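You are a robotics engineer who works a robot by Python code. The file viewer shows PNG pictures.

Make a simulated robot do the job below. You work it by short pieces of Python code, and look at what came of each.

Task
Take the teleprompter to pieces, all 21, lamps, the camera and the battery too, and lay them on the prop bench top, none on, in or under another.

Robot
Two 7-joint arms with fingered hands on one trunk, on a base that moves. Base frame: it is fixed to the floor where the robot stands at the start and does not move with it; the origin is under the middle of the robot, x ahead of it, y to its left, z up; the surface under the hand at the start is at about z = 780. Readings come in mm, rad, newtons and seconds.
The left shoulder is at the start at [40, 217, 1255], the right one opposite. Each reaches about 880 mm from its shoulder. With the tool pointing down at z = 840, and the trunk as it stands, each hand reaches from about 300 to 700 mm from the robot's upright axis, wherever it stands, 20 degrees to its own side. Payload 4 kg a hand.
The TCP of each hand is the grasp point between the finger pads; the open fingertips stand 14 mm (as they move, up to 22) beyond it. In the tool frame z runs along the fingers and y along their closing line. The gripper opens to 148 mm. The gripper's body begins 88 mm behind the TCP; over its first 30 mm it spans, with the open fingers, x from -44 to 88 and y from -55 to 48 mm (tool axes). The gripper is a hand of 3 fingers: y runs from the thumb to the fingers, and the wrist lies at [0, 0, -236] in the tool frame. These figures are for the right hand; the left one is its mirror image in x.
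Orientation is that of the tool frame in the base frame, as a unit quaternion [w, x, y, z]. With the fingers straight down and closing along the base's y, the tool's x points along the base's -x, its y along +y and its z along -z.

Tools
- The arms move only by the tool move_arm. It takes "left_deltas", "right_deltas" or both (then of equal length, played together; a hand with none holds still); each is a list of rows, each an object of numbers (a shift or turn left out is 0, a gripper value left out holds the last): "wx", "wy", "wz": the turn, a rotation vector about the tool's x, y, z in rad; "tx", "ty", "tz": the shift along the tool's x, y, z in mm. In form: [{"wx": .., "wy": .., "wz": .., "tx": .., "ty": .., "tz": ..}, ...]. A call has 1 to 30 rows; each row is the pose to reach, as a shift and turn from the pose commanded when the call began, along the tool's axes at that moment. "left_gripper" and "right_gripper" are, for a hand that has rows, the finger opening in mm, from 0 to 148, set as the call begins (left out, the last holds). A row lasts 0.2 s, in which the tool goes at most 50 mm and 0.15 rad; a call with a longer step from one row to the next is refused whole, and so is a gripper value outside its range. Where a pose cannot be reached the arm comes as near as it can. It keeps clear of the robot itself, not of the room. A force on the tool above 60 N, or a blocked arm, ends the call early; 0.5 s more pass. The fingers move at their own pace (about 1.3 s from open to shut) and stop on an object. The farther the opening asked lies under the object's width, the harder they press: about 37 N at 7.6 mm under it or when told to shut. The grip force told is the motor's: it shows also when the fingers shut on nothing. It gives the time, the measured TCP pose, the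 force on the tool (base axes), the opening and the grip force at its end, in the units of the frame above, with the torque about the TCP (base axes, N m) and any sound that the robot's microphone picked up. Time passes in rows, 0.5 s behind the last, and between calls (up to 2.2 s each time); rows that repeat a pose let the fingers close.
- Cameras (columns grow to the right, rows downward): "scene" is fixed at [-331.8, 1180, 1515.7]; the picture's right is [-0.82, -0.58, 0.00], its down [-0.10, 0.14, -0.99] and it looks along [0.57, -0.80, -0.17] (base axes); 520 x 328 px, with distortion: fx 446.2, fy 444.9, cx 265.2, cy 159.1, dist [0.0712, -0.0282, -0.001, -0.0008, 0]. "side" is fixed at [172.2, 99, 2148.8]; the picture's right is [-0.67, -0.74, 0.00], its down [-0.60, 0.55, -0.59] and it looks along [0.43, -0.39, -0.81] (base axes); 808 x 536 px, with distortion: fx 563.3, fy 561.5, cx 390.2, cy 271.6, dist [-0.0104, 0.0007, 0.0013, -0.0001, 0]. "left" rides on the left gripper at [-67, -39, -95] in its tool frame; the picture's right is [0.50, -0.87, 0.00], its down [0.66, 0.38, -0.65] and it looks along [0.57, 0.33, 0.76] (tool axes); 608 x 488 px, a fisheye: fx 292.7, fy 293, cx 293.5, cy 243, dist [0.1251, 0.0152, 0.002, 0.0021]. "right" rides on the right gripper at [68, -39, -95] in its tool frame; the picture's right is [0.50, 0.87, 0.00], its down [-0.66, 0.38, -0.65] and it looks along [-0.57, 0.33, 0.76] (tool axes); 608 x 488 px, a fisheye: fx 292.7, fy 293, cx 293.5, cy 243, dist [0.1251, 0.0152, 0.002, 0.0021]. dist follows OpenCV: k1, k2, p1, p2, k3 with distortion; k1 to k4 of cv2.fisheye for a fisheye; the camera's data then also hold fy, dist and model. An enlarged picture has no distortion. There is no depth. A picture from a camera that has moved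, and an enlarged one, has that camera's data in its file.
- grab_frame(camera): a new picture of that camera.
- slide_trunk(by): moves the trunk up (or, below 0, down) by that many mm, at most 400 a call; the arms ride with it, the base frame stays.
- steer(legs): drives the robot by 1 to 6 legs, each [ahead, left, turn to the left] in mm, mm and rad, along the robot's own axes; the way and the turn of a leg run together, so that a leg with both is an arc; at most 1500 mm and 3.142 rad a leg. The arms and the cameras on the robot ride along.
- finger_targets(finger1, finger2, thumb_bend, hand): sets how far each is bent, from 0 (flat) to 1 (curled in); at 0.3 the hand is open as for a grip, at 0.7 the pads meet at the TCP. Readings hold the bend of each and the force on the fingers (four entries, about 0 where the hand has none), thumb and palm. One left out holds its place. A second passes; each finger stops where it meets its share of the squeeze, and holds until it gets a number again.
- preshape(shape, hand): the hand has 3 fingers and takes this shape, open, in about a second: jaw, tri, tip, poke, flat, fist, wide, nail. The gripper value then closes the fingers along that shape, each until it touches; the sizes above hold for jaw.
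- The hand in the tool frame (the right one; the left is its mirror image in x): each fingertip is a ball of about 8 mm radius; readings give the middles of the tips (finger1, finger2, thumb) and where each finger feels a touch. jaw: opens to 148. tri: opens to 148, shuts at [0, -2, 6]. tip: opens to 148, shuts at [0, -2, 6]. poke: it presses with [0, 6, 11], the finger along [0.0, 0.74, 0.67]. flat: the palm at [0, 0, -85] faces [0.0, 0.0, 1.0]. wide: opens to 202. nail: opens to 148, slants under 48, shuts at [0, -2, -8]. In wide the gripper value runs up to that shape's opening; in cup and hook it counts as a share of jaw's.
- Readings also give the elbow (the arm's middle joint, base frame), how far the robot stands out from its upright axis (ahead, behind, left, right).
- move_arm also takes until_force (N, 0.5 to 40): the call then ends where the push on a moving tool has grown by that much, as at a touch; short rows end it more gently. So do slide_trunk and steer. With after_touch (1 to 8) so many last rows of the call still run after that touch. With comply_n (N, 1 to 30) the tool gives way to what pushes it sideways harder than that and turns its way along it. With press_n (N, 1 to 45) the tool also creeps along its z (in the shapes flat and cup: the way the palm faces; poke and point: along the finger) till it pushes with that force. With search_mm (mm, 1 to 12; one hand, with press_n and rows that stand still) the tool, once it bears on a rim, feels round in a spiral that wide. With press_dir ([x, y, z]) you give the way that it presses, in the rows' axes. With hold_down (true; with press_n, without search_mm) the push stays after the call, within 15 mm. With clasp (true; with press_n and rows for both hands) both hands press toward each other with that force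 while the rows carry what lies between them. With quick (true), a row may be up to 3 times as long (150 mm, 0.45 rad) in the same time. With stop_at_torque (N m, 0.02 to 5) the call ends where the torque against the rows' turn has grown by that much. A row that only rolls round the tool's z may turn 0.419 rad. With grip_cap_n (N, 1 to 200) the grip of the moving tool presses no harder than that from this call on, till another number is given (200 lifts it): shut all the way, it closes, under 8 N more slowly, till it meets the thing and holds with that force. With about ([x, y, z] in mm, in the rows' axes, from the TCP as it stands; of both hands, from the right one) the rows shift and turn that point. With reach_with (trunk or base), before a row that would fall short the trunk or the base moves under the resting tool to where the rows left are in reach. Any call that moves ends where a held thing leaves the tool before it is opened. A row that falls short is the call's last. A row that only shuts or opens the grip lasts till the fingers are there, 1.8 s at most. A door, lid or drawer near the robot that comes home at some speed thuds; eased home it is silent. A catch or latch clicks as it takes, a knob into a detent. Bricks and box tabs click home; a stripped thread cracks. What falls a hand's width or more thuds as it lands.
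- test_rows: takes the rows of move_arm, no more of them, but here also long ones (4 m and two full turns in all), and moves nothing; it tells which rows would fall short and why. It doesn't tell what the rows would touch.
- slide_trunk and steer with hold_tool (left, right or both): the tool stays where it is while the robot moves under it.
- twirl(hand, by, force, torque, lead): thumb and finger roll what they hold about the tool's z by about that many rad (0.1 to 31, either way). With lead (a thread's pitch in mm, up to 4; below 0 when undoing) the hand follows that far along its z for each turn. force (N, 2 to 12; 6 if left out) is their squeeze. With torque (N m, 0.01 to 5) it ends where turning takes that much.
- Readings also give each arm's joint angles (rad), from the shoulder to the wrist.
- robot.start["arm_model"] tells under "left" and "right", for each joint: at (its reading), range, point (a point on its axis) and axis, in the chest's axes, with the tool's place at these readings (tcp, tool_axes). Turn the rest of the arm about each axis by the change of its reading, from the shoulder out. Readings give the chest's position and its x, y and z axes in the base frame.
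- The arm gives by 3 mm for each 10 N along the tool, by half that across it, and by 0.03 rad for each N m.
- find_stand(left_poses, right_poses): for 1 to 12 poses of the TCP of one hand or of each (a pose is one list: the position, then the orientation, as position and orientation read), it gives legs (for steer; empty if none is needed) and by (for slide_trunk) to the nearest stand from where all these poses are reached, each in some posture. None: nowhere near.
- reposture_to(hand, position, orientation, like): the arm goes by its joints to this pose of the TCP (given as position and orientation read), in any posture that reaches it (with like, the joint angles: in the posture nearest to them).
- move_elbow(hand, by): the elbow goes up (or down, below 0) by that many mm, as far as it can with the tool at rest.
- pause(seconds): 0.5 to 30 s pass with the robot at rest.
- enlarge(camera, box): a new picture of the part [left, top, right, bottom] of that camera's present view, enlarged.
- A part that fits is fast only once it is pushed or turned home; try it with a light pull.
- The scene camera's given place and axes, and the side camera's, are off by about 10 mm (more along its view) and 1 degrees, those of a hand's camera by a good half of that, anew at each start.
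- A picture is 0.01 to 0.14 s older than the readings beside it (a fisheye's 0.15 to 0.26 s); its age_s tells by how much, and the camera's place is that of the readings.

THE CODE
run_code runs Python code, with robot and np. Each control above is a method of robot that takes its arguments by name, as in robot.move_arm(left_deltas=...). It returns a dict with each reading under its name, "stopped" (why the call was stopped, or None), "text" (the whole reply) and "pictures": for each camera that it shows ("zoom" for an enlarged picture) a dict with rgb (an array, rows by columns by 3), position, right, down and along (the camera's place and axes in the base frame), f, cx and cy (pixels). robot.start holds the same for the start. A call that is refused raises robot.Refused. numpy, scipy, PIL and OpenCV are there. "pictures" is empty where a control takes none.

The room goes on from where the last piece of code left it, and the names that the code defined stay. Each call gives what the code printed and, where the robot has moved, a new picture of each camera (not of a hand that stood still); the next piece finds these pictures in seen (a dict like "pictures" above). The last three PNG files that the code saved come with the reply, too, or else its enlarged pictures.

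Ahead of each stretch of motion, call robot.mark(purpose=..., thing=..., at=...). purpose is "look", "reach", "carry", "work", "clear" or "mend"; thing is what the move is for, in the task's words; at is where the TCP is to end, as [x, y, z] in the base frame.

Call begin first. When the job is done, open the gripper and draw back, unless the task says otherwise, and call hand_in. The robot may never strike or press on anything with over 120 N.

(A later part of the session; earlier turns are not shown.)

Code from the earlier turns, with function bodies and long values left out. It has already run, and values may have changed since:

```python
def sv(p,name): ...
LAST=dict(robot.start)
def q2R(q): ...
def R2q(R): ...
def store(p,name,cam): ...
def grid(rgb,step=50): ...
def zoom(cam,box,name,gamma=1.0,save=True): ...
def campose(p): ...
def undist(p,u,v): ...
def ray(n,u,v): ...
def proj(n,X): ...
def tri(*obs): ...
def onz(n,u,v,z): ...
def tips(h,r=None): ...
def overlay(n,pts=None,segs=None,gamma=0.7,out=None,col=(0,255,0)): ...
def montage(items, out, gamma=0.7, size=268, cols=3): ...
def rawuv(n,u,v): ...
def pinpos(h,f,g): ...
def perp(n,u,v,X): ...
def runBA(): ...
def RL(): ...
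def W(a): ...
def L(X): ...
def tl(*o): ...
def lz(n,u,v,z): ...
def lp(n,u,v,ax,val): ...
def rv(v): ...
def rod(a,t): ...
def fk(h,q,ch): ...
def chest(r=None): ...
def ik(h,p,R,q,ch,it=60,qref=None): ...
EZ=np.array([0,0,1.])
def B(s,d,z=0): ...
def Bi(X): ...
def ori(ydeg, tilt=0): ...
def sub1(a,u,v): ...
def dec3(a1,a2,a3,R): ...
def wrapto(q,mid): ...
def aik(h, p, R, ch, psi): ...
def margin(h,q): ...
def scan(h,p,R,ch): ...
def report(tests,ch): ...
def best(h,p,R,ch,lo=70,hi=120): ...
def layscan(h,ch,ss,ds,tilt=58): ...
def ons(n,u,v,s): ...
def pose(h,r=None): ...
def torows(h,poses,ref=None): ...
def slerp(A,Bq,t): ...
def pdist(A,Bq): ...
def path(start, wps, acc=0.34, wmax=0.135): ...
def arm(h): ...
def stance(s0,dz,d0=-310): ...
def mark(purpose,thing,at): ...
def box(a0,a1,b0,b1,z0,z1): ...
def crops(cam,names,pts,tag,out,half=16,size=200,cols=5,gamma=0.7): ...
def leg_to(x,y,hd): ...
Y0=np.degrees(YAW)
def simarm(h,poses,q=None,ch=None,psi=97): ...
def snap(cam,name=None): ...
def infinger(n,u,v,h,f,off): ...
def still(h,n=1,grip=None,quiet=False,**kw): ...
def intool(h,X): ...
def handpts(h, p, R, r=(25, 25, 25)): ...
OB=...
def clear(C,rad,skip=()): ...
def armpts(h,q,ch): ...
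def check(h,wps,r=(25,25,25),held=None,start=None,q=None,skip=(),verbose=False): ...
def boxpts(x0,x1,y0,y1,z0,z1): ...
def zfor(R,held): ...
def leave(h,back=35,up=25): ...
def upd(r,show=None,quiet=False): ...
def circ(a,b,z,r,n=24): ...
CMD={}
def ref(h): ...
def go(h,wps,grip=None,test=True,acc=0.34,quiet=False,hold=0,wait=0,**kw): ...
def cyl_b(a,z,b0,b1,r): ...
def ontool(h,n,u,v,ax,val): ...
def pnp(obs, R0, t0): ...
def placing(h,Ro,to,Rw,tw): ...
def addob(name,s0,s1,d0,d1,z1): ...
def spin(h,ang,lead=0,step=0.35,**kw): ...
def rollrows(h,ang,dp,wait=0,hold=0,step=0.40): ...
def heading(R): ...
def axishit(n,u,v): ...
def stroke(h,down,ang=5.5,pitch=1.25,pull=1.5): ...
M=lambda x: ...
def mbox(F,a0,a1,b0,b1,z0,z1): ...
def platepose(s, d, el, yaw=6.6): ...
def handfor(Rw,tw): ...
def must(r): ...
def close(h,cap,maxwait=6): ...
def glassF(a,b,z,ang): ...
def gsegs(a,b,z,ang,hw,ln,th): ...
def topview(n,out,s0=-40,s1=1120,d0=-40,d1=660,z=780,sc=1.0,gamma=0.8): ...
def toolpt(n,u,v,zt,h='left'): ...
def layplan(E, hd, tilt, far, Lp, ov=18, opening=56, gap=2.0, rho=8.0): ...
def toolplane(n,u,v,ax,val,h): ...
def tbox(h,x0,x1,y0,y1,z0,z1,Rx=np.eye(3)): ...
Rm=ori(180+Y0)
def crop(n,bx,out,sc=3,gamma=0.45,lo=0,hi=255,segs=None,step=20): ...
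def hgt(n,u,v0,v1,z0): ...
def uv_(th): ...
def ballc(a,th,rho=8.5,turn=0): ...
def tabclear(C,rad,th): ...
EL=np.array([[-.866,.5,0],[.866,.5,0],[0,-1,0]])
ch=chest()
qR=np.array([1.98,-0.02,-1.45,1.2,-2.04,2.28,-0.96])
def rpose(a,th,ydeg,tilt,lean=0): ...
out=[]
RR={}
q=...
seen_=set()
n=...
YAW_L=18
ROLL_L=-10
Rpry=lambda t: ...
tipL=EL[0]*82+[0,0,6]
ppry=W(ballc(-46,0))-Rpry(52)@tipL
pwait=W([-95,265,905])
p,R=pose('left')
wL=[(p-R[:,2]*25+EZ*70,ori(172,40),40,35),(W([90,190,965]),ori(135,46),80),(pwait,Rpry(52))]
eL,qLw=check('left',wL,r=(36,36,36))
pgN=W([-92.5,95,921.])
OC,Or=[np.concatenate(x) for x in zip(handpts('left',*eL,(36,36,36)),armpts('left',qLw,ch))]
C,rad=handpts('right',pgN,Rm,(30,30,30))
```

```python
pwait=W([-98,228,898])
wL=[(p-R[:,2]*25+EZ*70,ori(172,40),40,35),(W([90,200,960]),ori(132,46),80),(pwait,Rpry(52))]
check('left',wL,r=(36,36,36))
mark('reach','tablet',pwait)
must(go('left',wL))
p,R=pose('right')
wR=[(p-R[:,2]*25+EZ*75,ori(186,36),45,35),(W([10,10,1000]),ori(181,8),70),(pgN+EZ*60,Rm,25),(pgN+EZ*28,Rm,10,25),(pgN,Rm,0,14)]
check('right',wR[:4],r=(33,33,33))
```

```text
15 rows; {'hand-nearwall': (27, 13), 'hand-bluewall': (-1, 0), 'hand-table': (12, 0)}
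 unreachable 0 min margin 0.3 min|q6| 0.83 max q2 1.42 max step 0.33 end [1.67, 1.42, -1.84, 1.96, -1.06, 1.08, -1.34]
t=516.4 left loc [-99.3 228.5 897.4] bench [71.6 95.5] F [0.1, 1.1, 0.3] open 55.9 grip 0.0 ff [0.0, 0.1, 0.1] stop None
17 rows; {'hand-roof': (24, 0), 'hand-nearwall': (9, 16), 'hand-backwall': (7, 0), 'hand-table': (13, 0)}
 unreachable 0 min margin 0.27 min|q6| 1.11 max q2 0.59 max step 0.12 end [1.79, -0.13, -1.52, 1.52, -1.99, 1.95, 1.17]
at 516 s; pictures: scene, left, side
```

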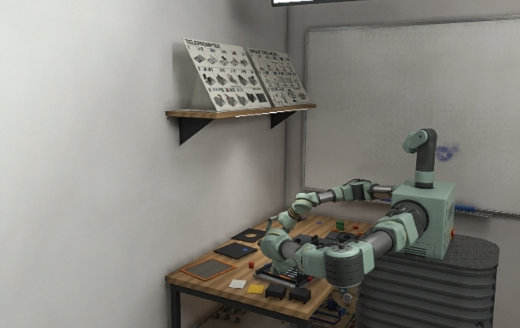

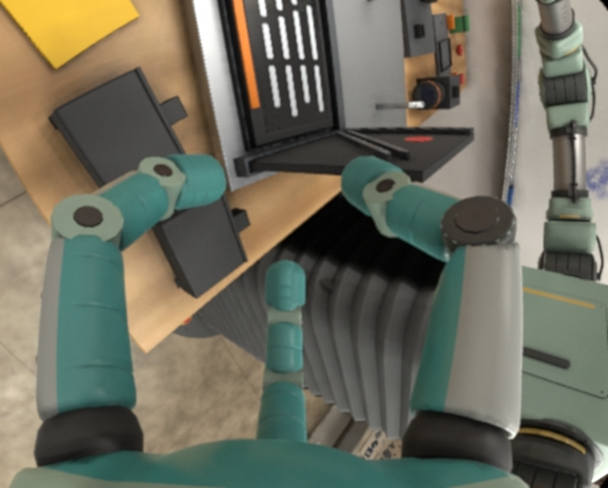

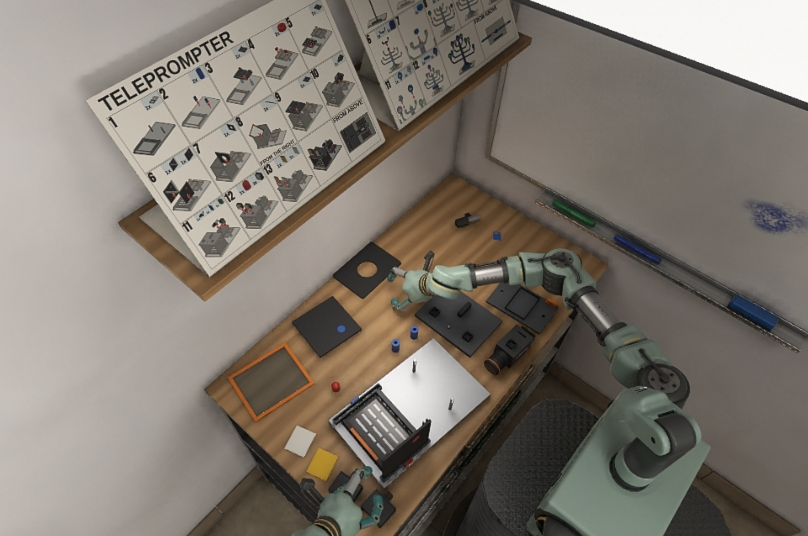

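```python
zoom('side',[320,380,450,500],'S21',0.5,save=False); zoom('left',[190,0,490,220],'L15',0.5)
print([lz('S18',u,v,934) for u,v in[(391,434),(397,441),(587,266),(594,272)]])
print('left cam', toolpt and L(onz(store(seen['left'],'L16','left') and 'L16',473,132,934)))
mark('reach','side wall (red)',pgN)
must(go('right',wR,grip=44))
must(close('right',22))
print(LAST['right_force'],LAST['right_torque'])
```

```text
[array([-87.9, 167.1, 934. ]), array([-92.7, 167. , 934. ]), array([-87.4,  28.3, 934. ]), array([-92.4,  27.7, 934. ])]
left cam [-85.3  30.6 934. ]
t=521.3 right loc [-93.4  95.3 921.5] bench [204.2  82. ] F [0.3, 0.5, 0.2] open 44.0 grip 0.1 ff [0.0, 0.1, 0.1] stop None
t=523.3 right loc [-94.4  94.5 921. ] bench [204.9  80.9] F [-0.46, -0.3, 0.28] open 7.2 grip 20.0 ff [2.7, 1.2, 1.8] stop None
  extra {'right_touch': [[6.7, -1.5, 6.8], [-9.5, -0.5, 5.3], [-0.5, -7.3, 6.2]]}
t=523.8 right loc [-92.4  94.7 919. ] bench [205.   82.9] F [-2.09, -1.2, 0.12] open 7.8 grip 22.3 ff [19.1, 18.6, 19.0] stop None
  extra {'right_touch': [[2.5, 1.8, 4.6], [-4.0, 2.8, 4.2], [-0.7, -5.8, 4.9]]}
  tips [[5.2, 5.2, 4.6], [-6.0, 4.8, 3.5], [-0.3, -10.6, 4.7]]
[-2.1, -1.4, -0.9] [-0.01, -0.01, 0.01]
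at 524 s; pictures: scene, right, side, L15.png
```

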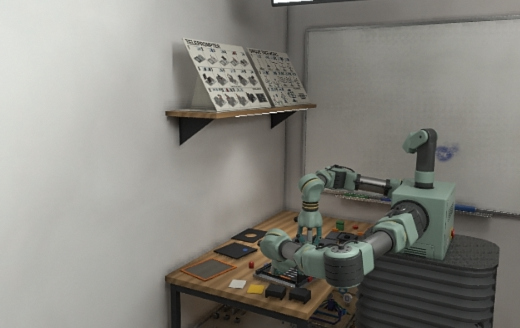

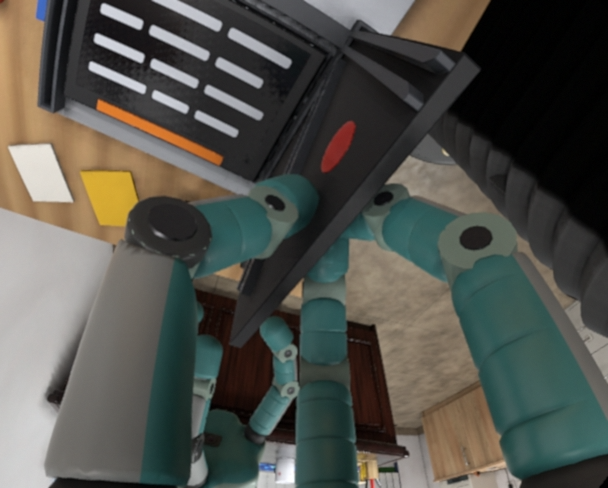

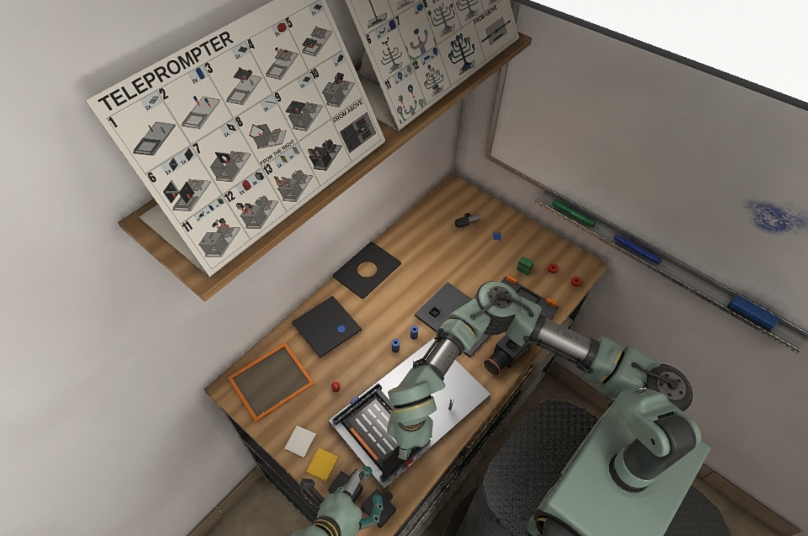

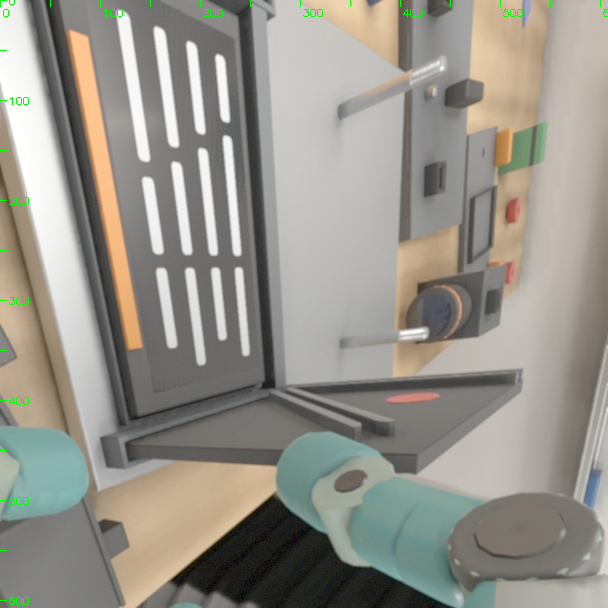

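```python
p0,R0=pose('right')
mark('work','side wall (red)',p0+EZ*30)
r=must(go('right',[(p0+EZ*9,Rm,0,3)],until_force=10,hold=1))
print(LAST['right_force'],LAST['right_torque'],LAST['right_fingertips'],r.get('heard'))
assert r.get('heard') and LAST['right_force'][2]>-3
OB.pop('nearwall')
p0,R0=pose('right')
heldN=boxpts(-70,74,-10,1,-15,127)
hd,E=-2,(754,562)
Rl,fl,pt,arc,ae=layplan(E,hd,40,(4.5,126),141,ov=19)
wps=[(p0+EZ*70,Rm,40,18),(B(400,260,1020),ori(184,12),120),(B(742,455,965),ori(185,38),70),(pt+EZ*30,Rl,20),(pt-EZ*1,Rl,0,10)]
check('right',wps,r=(8,8,8),held=heldN,skip=('sockN','base','markN'))
```

```text
t=525.1 right loc [-92.6  94.8 928.7] bench [204.9  82.7] F [-0.3, 0.5, -1.5] open 7.7 grip 22.3 ff [19.8, 19.6, 20.4] stop None
  extra {'right_touch': [[1.5, 3.0, 5.8], [-4.1, 2.1, 3.6], [0.1, -6.3, 4.5]], 'heard': 'pop'}
[-0.3, 0.5, -1.5] [0.01, 0.01, 0.01] [[3.8, 5.0, 5.3], [-6.0, 4.8, 3.5], [-0.3, -10.6, 4.7]] pop
23 rows; {'held-plate': (28, 6), 'held-backwall': (26, 22), 'held-lamp2': (10, 0), 'held-bar': (11, 0), 'held-table': (0, 22)}
 unreachable 0 min margin 0.28 min|q6| 0.92 max q2 0.68 max step 0.17 end [1.55, 0.56, -1.69, 0.61, -1.79, 0.92, -0.13]
at 525 s; pictures: scene, right, side
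```

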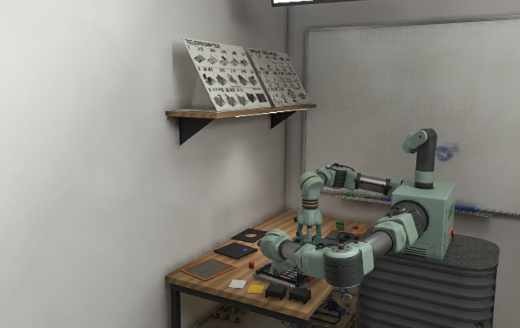

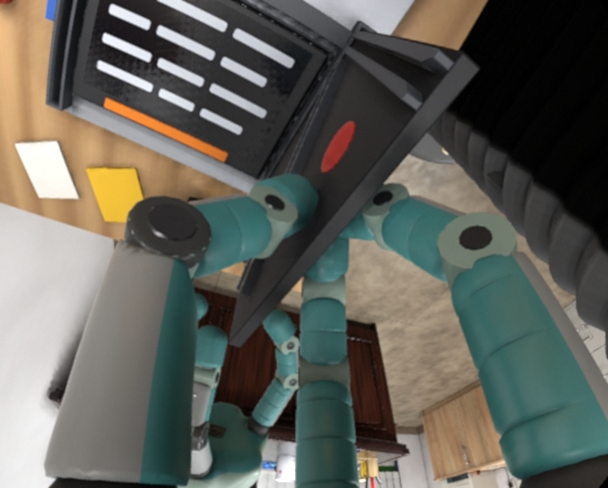

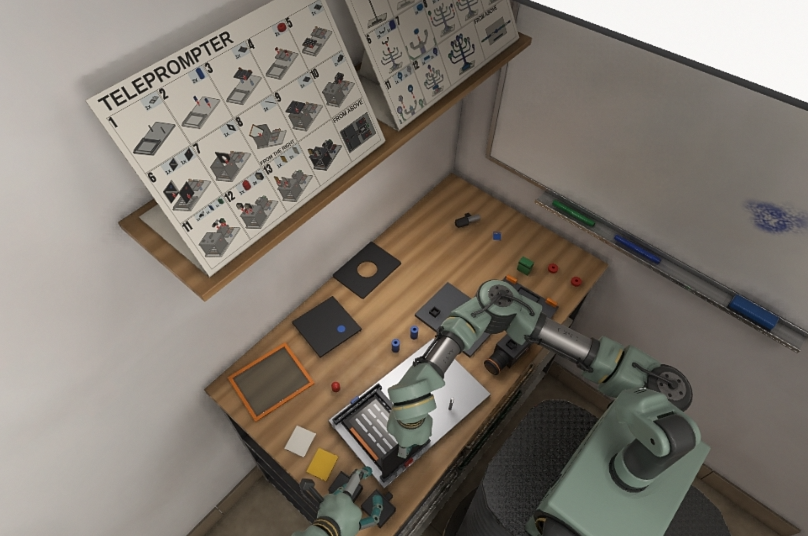

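```python
hd,E=-2,(756,556)
Rl,fl,pt,arc,ae=layplan(E,hd,41,(4.5,126),141,ov=19)
wps=[(p0+EZ*80,Rm,45,20),(B(400,260,1028),ori(184,12),120),(B(744,450,965),ori(185,39),70),(pt+EZ*30,Rl,20),(pt-EZ*1,Rl,0,10)]
check('right',wps,r=(8,8,8),held=heldN,skip=('sockN','base','markN'))
mark('carry','side wall (red)',pt)
must(go('right',wps,acc=0.25))
print(LAST['right_force'],LAST['right_torque'],LAST['right_joint angles'],Bi(pose('right')[0]),Bi(pt))
wl=[(a,Rl,10,12) for a in arc[:-1]]+[(arc[-1],Rl,4,9),(arc[-1]-fl*29,Rl,0,7)]
check('right',wl,r=(36,36,36))
zoom('scene',[245,180,325,250],'C18',0.6,save=False)
overlay('C18',segs=tbox('right',-70,74,-4.5,0.5,-15,126,rv([-0.03,0,0])),gamma=0.6)
```

```text
23 rows; {'held-backwall': (22, 22), 'held-lamp2': (10, 0), 'held-bar': (12, 0), 'held-table': (1, 22)}
 unreachable 0 min margin 0.28 min|q6| 0.89 max q2 0.71 max step 0.15 end [1.55, 0.63, -1.69, 0.74, -1.85, 0.89, -0.02]
t=531.0 right loc [ 374.8 -392.2  876.6] bench [754.5 474.4] F [0.0, -0.3, -1.1] open 7.7 grip 21.8 ff [0.0, 0.1, 19.2] stop None
  extra {'right_touch': [None, None, [0.2, -6.3, 4.0]]}
[0.0, -0.3, -1.1] [0.0, 0.01, 0.0] [1.463, 0.665, -1.433, 0.843, -2.133, 1.011, 0.009] [754.5 474.4 876.6] [753.2 476.8 878. ]
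12 rows; {'hand-roof': (29, 11), 'hand-table': (2, 8)}
 unreachable 0 min margin 0.64 min|q6| 0.8 max q2 0.85 max step 0.21 end [1.41, 0.85, -1.65, 1.21, -2.22, 0.83, 0.41]
at 531 s; pictures: scene, right, side, C18.png
```

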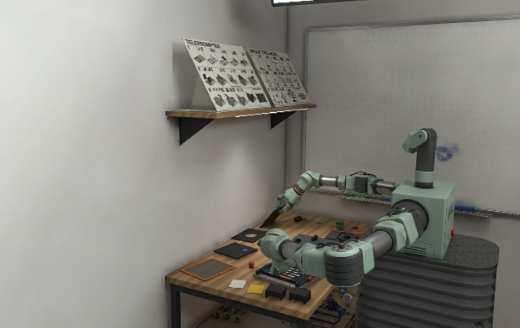

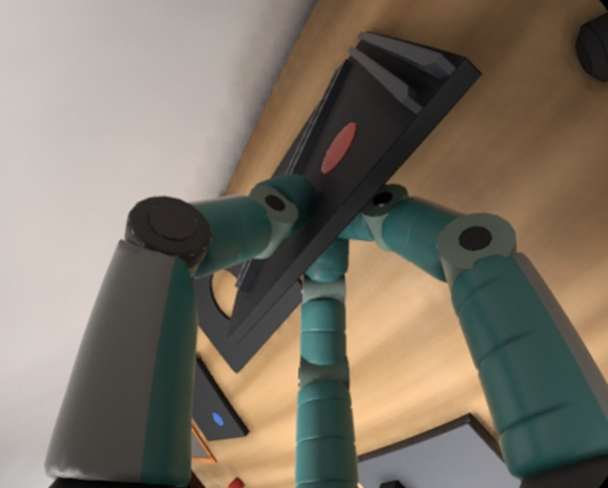

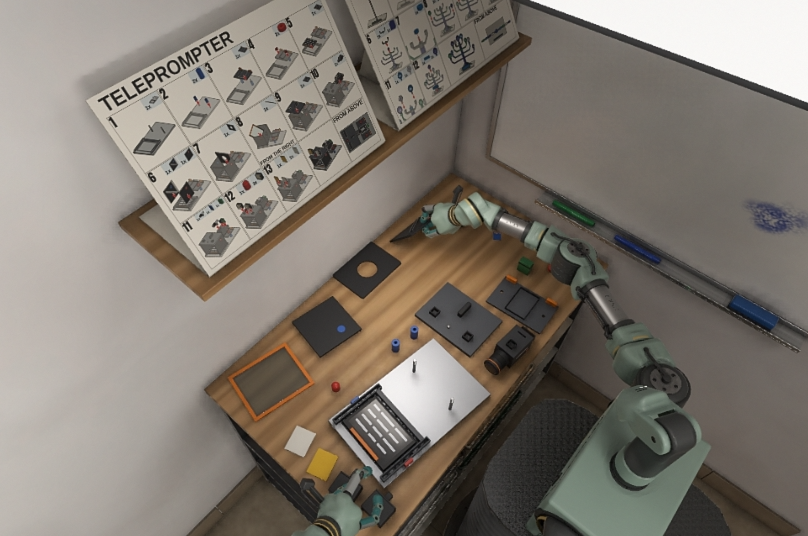

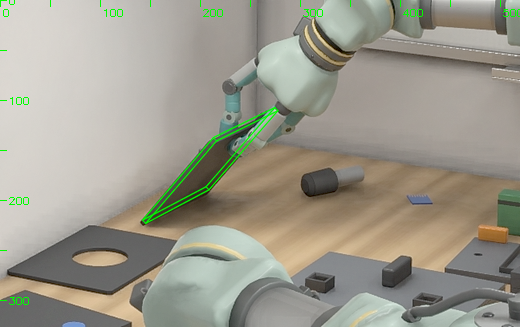

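```python
mark('carry','side wall (red)',arc[-1])
must(go('right',wl,grip=56,wait=1,acc=0.2))
print(LAST['right_force'],Bi(pose('right')[0]))
zoom('side',[320,380,440,500],'S22',0.5)
zoom('left',[160,0,380,200],'L17',0.5)
zoom('side',[190,150,630,536],'S23',save=False); topview('S23','top')
```

```text
t=535.2 right loc [ 307.6 -399.1  808.1] bench [751.6 406.9] F [0.1, -0.6, -0.1] open 55.5 grip 0.2 ff [0.1, 0.1, 0.0] stop None
[0.1, -0.6, -0.1] [751.6 406.9 808.1]
at 535 s; pictures: scene, right, side, S22.png, L17.png, top.png
```

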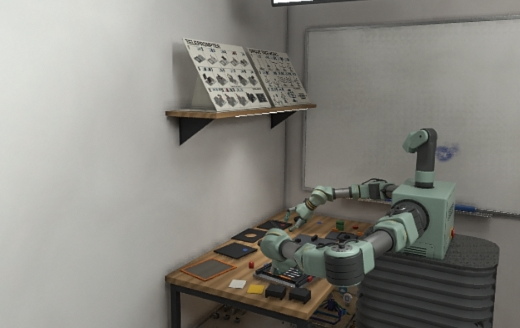

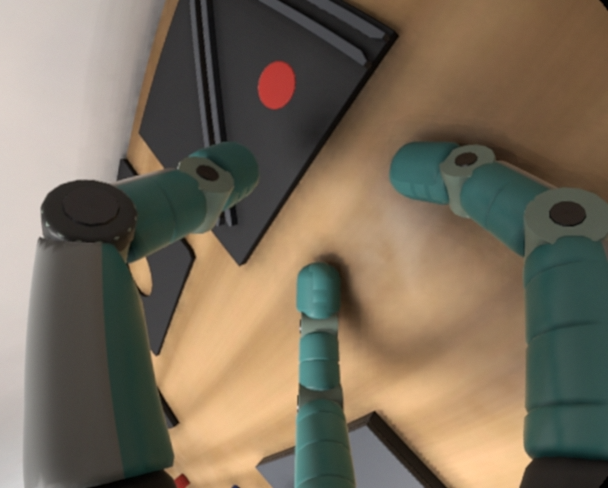

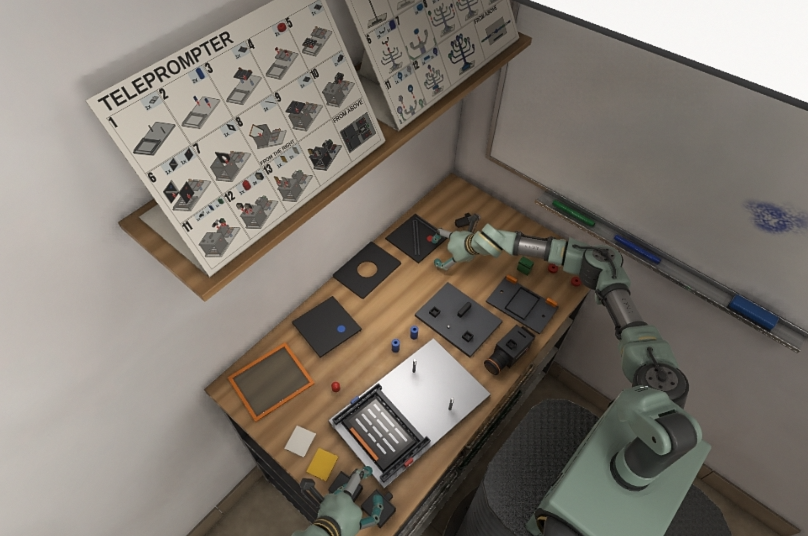

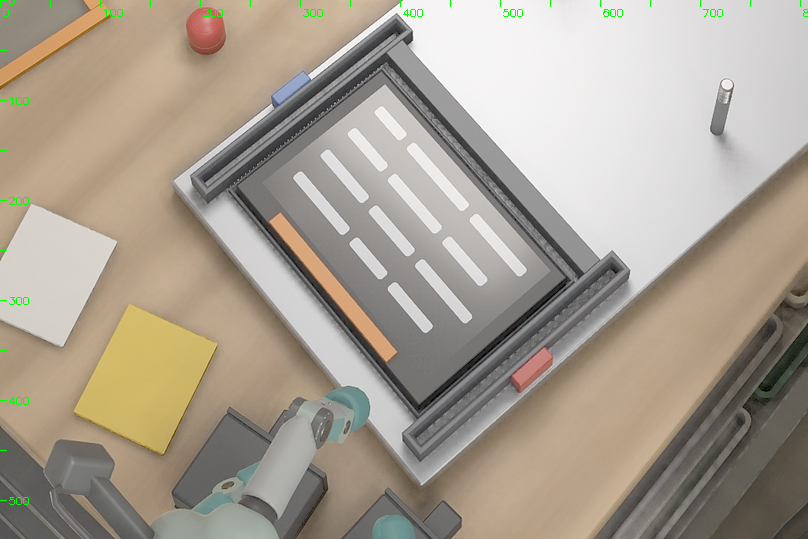

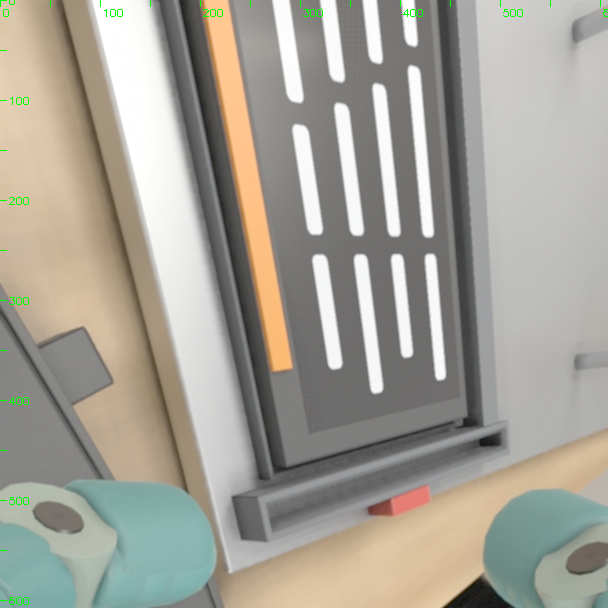

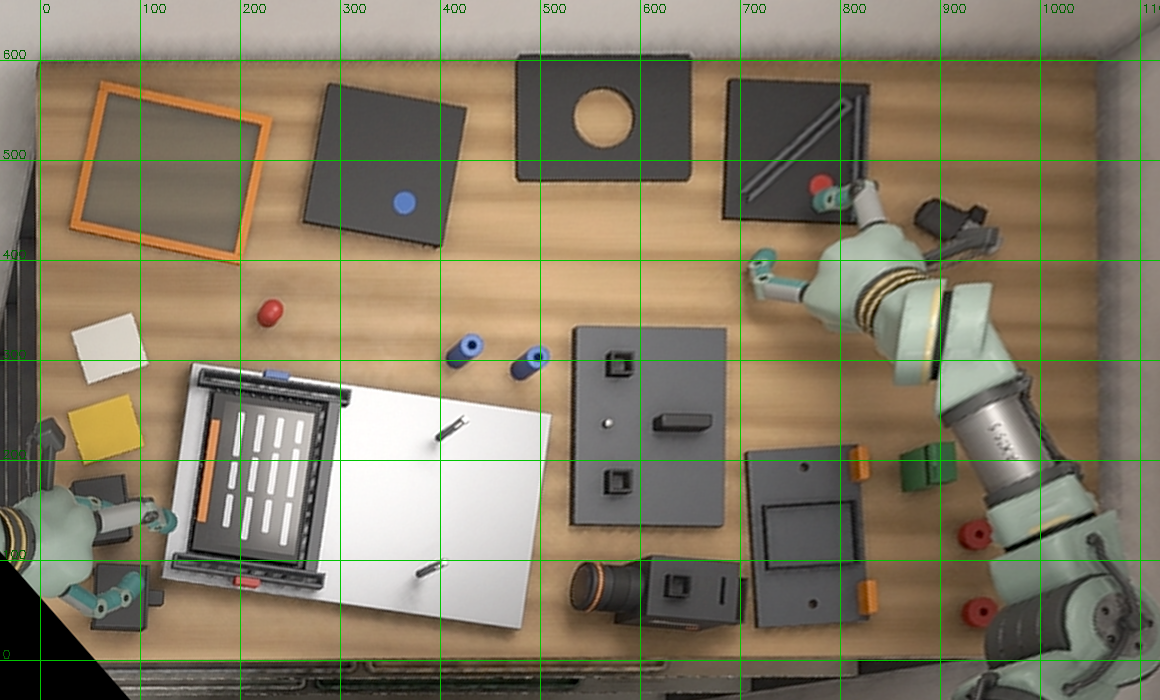

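```python
snap('left','L18')
print('strip near corners',tl(('L17',272,371),('S22',388,363)),tl(('L17',291,370),('S22',397,354)))
print('  left only',lz('L17',272,371,805.5),lz('L17',291,370,805.5),' side only',lz('S22',388,363,805.5),lz('S22',397,354,805.5),lz('S22',268,222,805.5))
print('tablet near-front',tl(('L17',285,466),('S22',420,404)),'rear',tl(('L17',467,419),('S22',565,275)))
print('lamp1 top far corner',tl(('L18',139,69),('S22',229,408)),Bi(tri(('L18',139,69),('S22',229,408))[0]))
crop('L17',[180,250,340,500],'c1',sc=4,gamma=0.8,lo=0,hi=150)
crop('S22',[340,300,480,470],'c2',sc=5,gamma=0.8,lo=0,hi=150)
addob('redwall',680,832,436,582,795); addob('backwall',475,652,476,603,786); addob('bluewall',262,428,412,578,793); addob('mic',865,955,385,460,815); addob('card',908,950,302,342,784)
```

```text
strip near corners (array([-50.1, 153.8, 803.8]), array([0.4, 0.4])) (array([-50.4, 147.7, 805.9]), array([0.1, 0.1]))
  left only [-49.8 155.1 805.5] [-50.3 147.2 805.5]  side only [-50.9 154.3 805.5] [-50.4 147.6 805.5] [ 50.3 155.6 805.5]
tablet near-front (array([-77.8, 154.7, 802.9]), array([0.2, 0.2])) rear (array([-77.7,  51.8, 805.4]), array([1.1, 1.1]))
lamp1 top far corner (array([-16.2, 233.1, 808.3]), array([0.4, 0.4])) [ 79.1 178.3 808.3]
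at 535 s; pictures: c1.png, c2.png
```

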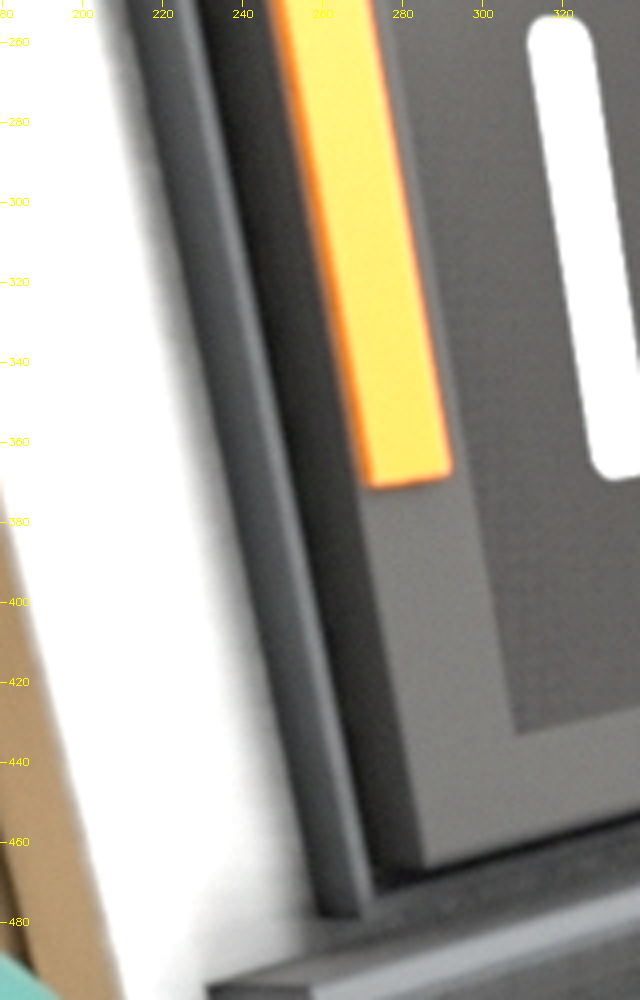

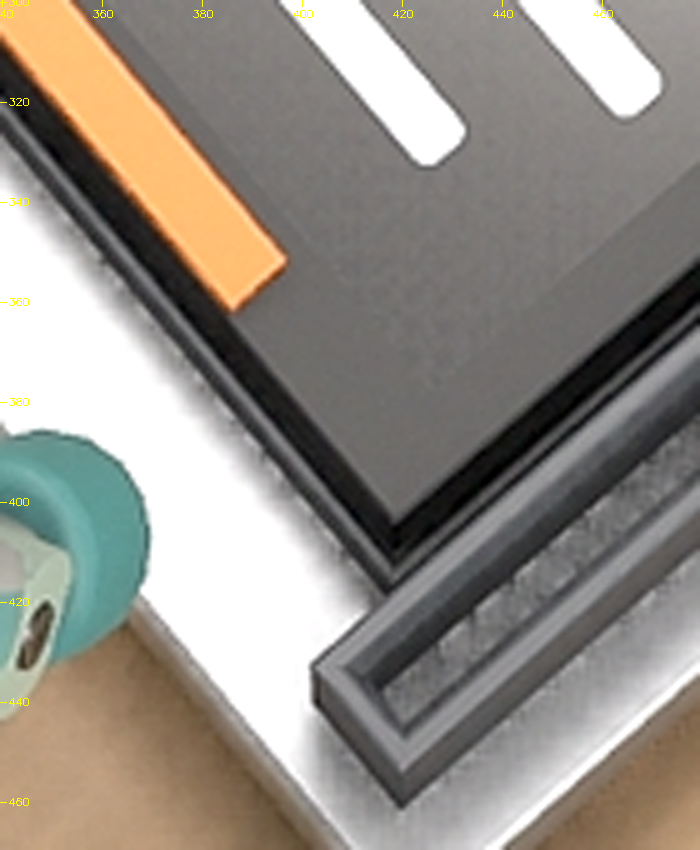

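```python
addob('lamp1',25,94,105,180,809); addob('lamp2',25,104,25,92,809); addob('peg1',88,106,140,166,803); addob('peg2',98,118,48,72,803)
AL=-42
def tiltof(th): return 52+15*np.clip((th-12)/43,0,1)
def prypose(th):
    R=Rpry(tiltof(th)); return W(ballc(AL,th,turn=-(tiltof(th)-52)))-R@tipL,R
R52=Rpry(52); tp=lambda b,z:W([AL,b,z])-R52@tipL
pre=tp(170,804)
wL=[(tp(178,845),R52,20,30),(tp(171,815),R52,6,14),(pre,R52,0,8)]
eL,q=check('left',wL,r=(82,82,82))
Rw=ori(270+Y0,-4); pw=W([6,22,975])
p,R=pose('right')
wR=[(p-R[:,2]*25+EZ*75,ori(188,37),45,35),(W([90,-110,985]),ori(240,8),90),(pw,Rw)]
eR,qR2=check('right',wR,r=(36,36,36))
OC,Or=[np.concatenate(x) for x in zip(handpts('right',pw,Rw,(36,36,36)),armpts('right',qR2,ch))]
pp,Rp=rpose(6,55,270,-8)
for th in(0,15,30,45,55):
    P_,R_=prypose(th); q=simarm('left',[(P_,R_)],q)[0]
    C,rad=[np.concatenate(x) for x in zip(handpts('left',P_,R_,(82,82,82)),armpts('left',q,ch))]
    print(th,L(P_),'to right',round((np.linalg.norm(C[:,None]-OC[None],axis=2)-rad[:,None]-Or[None]).min()),'margin',round(margin('left',q),2),'tablet',tabclear(C,rad,th)[1:].min().round(1),'tips',L(C[[7,14]]).round().tolist())
for k in(0,30,60):
    C2,r2=handpts('right',pp-Rp[:,2]*k,Rp,(36,36,36)); print(k,round((np.linalg.norm(C[:,None]-C2[None],axis=2)-rad[:,None]-r2[None]).min()))
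```

```text
8 rows; {'hand-base': (3, 7), 'hand-lamp1': (14, 7), 'hand-sockN': (28, 7), 'hand-peg1': (12, 7), 'hand-table': (15, 7)}
 unreachable 0 min margin 0.35 min|q6| 0.74 max q2 1.41 max step 0.14 end [1.33, 1.25, -1.62, 2.15, -1.34, 0.74, -0.87]
17 rows; {'hand-redwall': (18, 0), 'hand-table': (12, 0)}
 unreachable 0 min margin 0.42 min|q6| 0.86 max q2 0.89 max step 0.11 end [1.82, 0.02, -1.55, 1.36, -2.07, 2.12, -0.8]
0 [-93.2 117.2 850.5] to right 71 margin 0.35 tablet 8.3 tips [[-170.0, 105.0, 825.0], [-63.0, 70.0, 910.0]]
15 [-93.4 112.9 877.5] to right 57 margin 0.32 tablet 8.0 tips [[-170.0, 101.0, 851.0], [-63.0, 67.0, 938.0]]
30 [-94.8 106.1 903.7] to right 54 margin 0.3 tablet 8.4 tips [[-171.0, 91.0, 877.0], [-67.0, 65.0, 969.0]]
45 [-96.1  94.3 926.3] to right 48 margin 0.28 tablet 8.2 tips [[-172.0, 77.0, 899.0], [-70.0, 59.0, 996.0]]
55 [-97.1  84.  938.8] to right 43 margin 0.27 tablet 7.5 tips [[-172.0, 65.0, 911.0], [-72.0, 53.0, 1011.0]]
0 19
30 17
60 24
at 535 s; pictures: none, as the robot has not moved
```

```python
mark('reach','tablet',pw)
must(go('right',wR))
mark('reach','tablet',pre)
must(go('left',wL,grip=148))
def ltip():
    p,R=pose('left'); return L(p+R@np.array(LAST['left_fingertips'][0]))
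print(LAST['left_fingertips'],ltip(),LAST['left_force'])
zoom('left',[20,60,260,260],'L19',0.55)
zoom('right',[40,0,260,180],'R15',0.55)
```

```text
t=539.8 right loc [  6.8  19.5 974.4] bench [293.8 170.1] F [-0.7, -0.8, -0.8] open 55.5 grip 0.0 ff [0.0, 0.1, 0.0] stop None
t=542.0 left loc [-93.6 124.4 847.9] bench [175.3  86. ] F [-1.8, -0.1, 4.9] open 147.1 grip 0.1 ff [4.3, 0.0, 0.0] stop None
  extra {'left_touch': [[-73.9, 45.9, 11.8], None, None]}
[[-70.3, 38.9, 5.5], [70.6, 41.7, 5.8], [-0.4, -83.2, 6.1]] [-42.2 169.3 805. ] [-1.8, -0.1, 4.9]
at 542 s; pictures: scene, right, left, side, L19.png, R15.png
```

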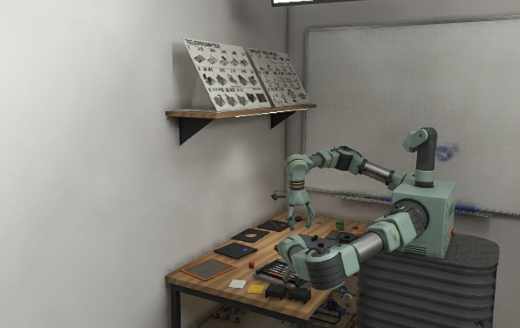

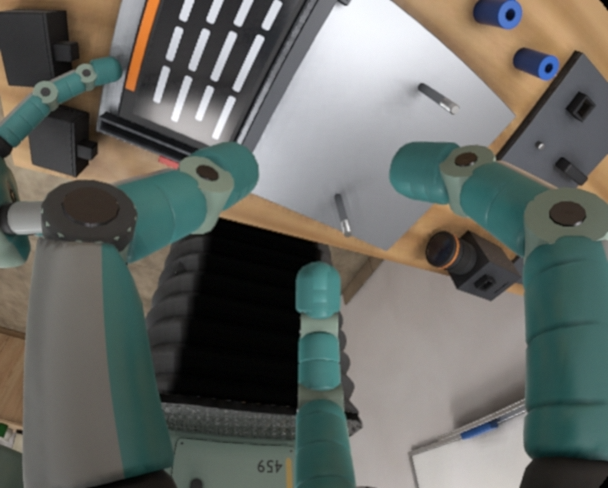

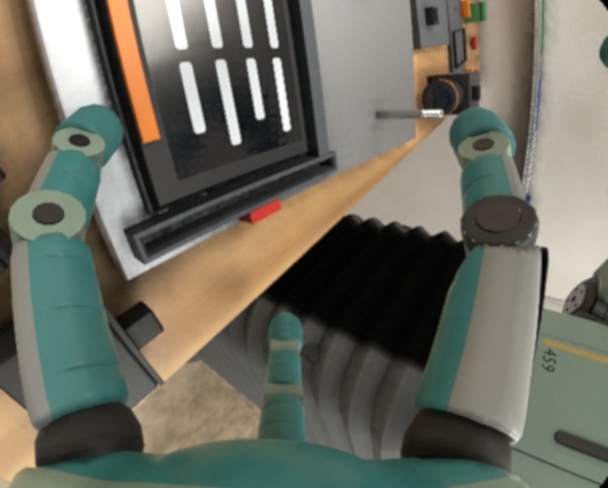

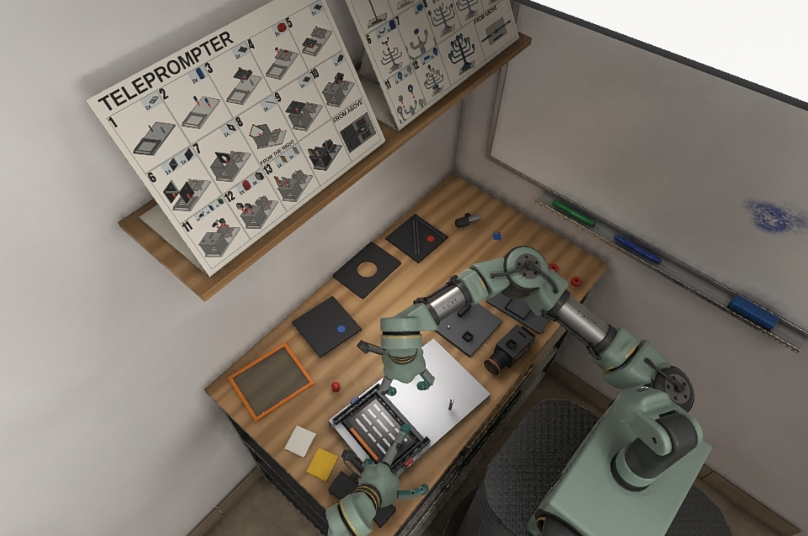

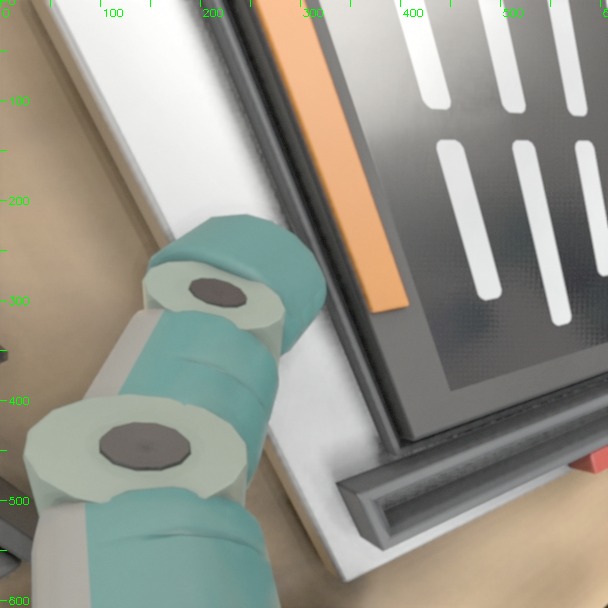

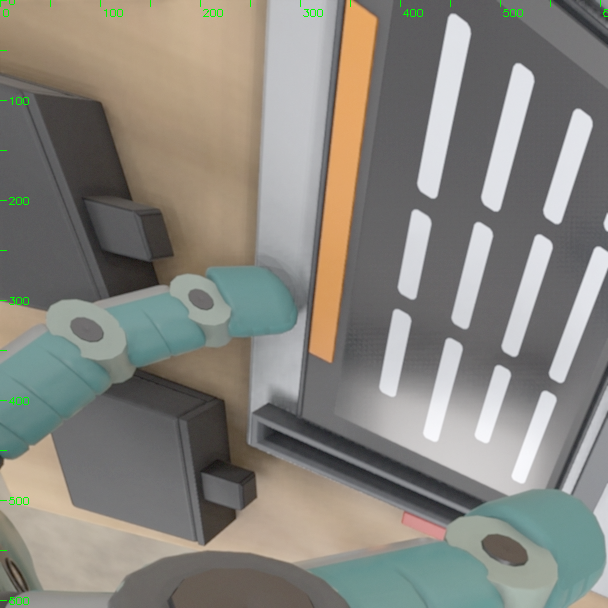

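```python
EA,EB=RL()[:,0],RL()[:,1]
st=ref('left'); print(L(st[0]),L(pose('left')[0]))
ps=[(st[0]+EZ*1.6-EB*k,st[1]) for k in np.r_[0.5,np.arange(1.5,11,1.0)]]
mark('work','tablet',ps[-1][0])
r=upd(robot.move_arm(left_deltas=torows('left',ps,st),until_force=4.5),show='left')
CMD['left']=pose('left')
print(r['text'][:400])
print(LAST['left_fingertips'],ltip(),LAST['left_force'])
zoom('left',[20,60,260,260],'L20',0.55)
zoom('right',[40,0,260,180],'R16',0.55)
```

```text
[-93.3 124.3 848.7] [-93.6 124.4 847.9]
t=544.9 left loc [-93.1 116.9 850.8] bench [182.9  85.4] F [0.2, 3.1, 1.2] open 147.8 grip 0.1 ff [3.9, 0.1, 0.0] stop None
  extra {'left_touch': [[-71.9, 43.6, 9.9], None, None]}
time_s: 544.9
left_position: [448.9, -189.9, 850.8]
left_orientation: [0.027, -0.203, 0.877, -0.434]
left_force: [0.2, 3.1, 1.2]
left_torque: [0.26, -0.09, 0.2]
left_opening: 147.8
left_gripper_force: 0.1
left_shape: jaw
left_bend: [0.28, 0.3, 0.3]
left_finger forces: [3.9, 0.1, 0.0, 0.0, 0.0, 0.0]
left_fingertips: [[-72.3, 41.5, 5.5], [70.6, 41.7, 5.8], [-0.4, -83.2, 6.1]]
left_touch: [[-71.9, 43
[[-72.3, 41.5, 5.5], [70.6, 41.7, 5.8], [-0.4, -83.2, 6.1]] [-40.8 164.2 806. ] [0.2, 3.1, 1.2]
at 545 s; pictures: scene, left, side, L20.png, R16.png
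```

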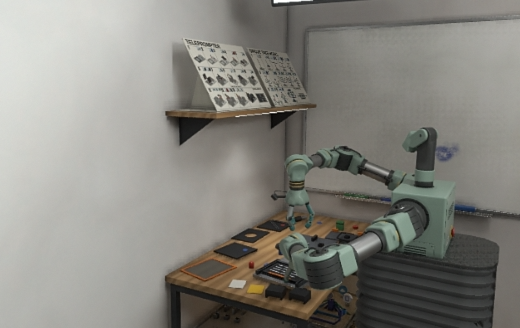

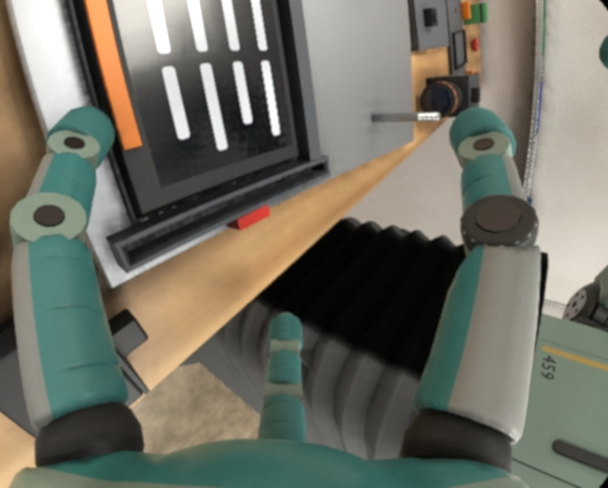

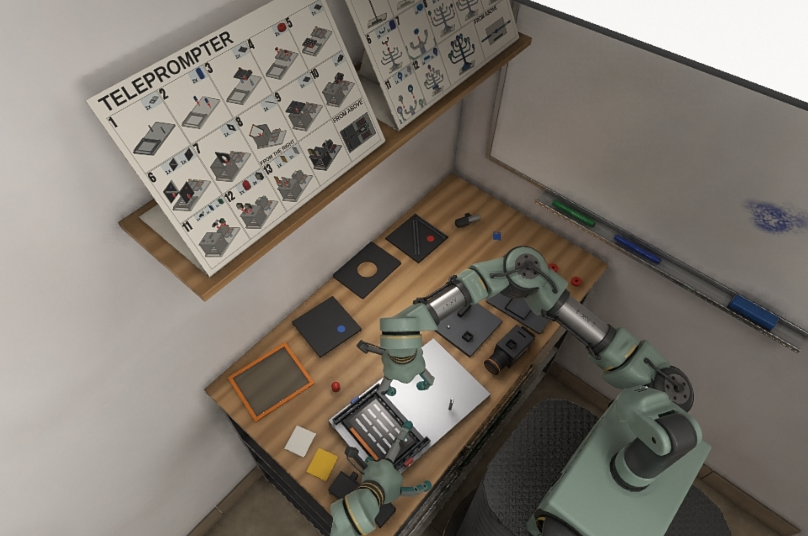

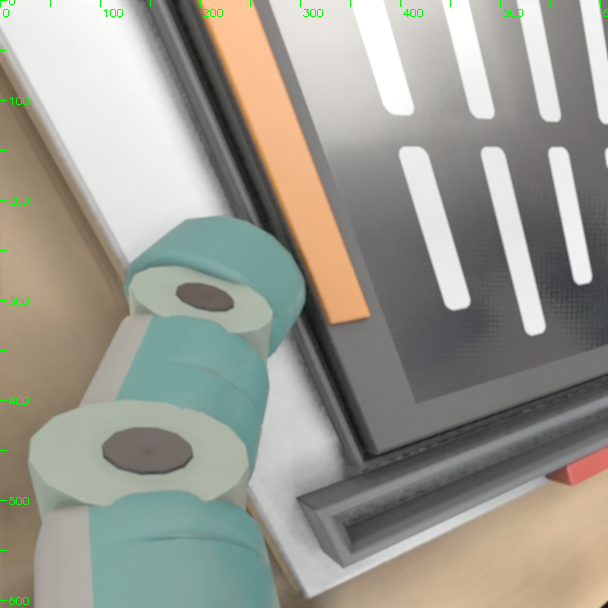

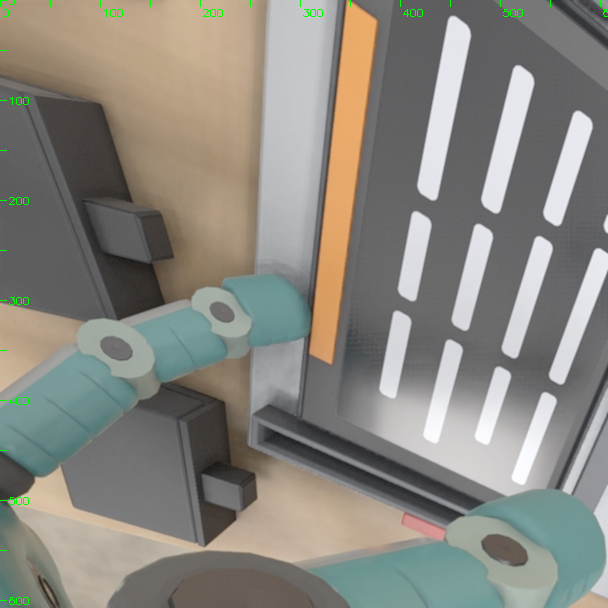

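```python
st=pose('left'); R=st[1]
dz=np.cumsum([.5]*7+[.8,1.2,1.6,2,2.4,2.6,2.6,2.2,1.4,0.6,0])
db=np.minimum(dz*0.7,2.2)+np.maximum(dz-3,0)*0.13
ps=[(st[0]+EZ*z-EB*b,R) for z,b in zip(dz,db)]
pd=(-EB)@R
mark('work','tablet',ps[-1][0])
r=upd(robot.move_arm(left_deltas=torows('left',ps,st),press_n=4.5,press_dir=pd.tolist()),show='left')
CMD['left']=pose('left')
print([l for l in r['text'].split('\n') if not l.startswith(('left_','right_','chest','robot','stands','trunk'))])
print(LAST['left_fingertips'],ltip(),LAST['left_force'])
zoom('left',[20,60,260,260],'L21',0.55)
zoom('right',[40,0,260,180],'R17',0.55)
```

```text
t=549.1 left loc [-92.9 103.2 871.1] bench [196.5  83.6] F [-0.8, -0.7, 0.1] open 147.5 grip 0.1 ff [0.0, 0.0, 0.1] stop None
['time_s: 549.1', "left joints allow a turn about the tool's z of: [2.269, -3.665]"]
[[-71.4, 41.3, 5.8], [70.6, 41.7, 5.8], [-0.4, -81.5, 7.2]] [-41.4 149.2 825.7] [-0.8, -0.7, 0.1]
at 549 s; pictures: scene, left, side, L21.png, R17.png
```

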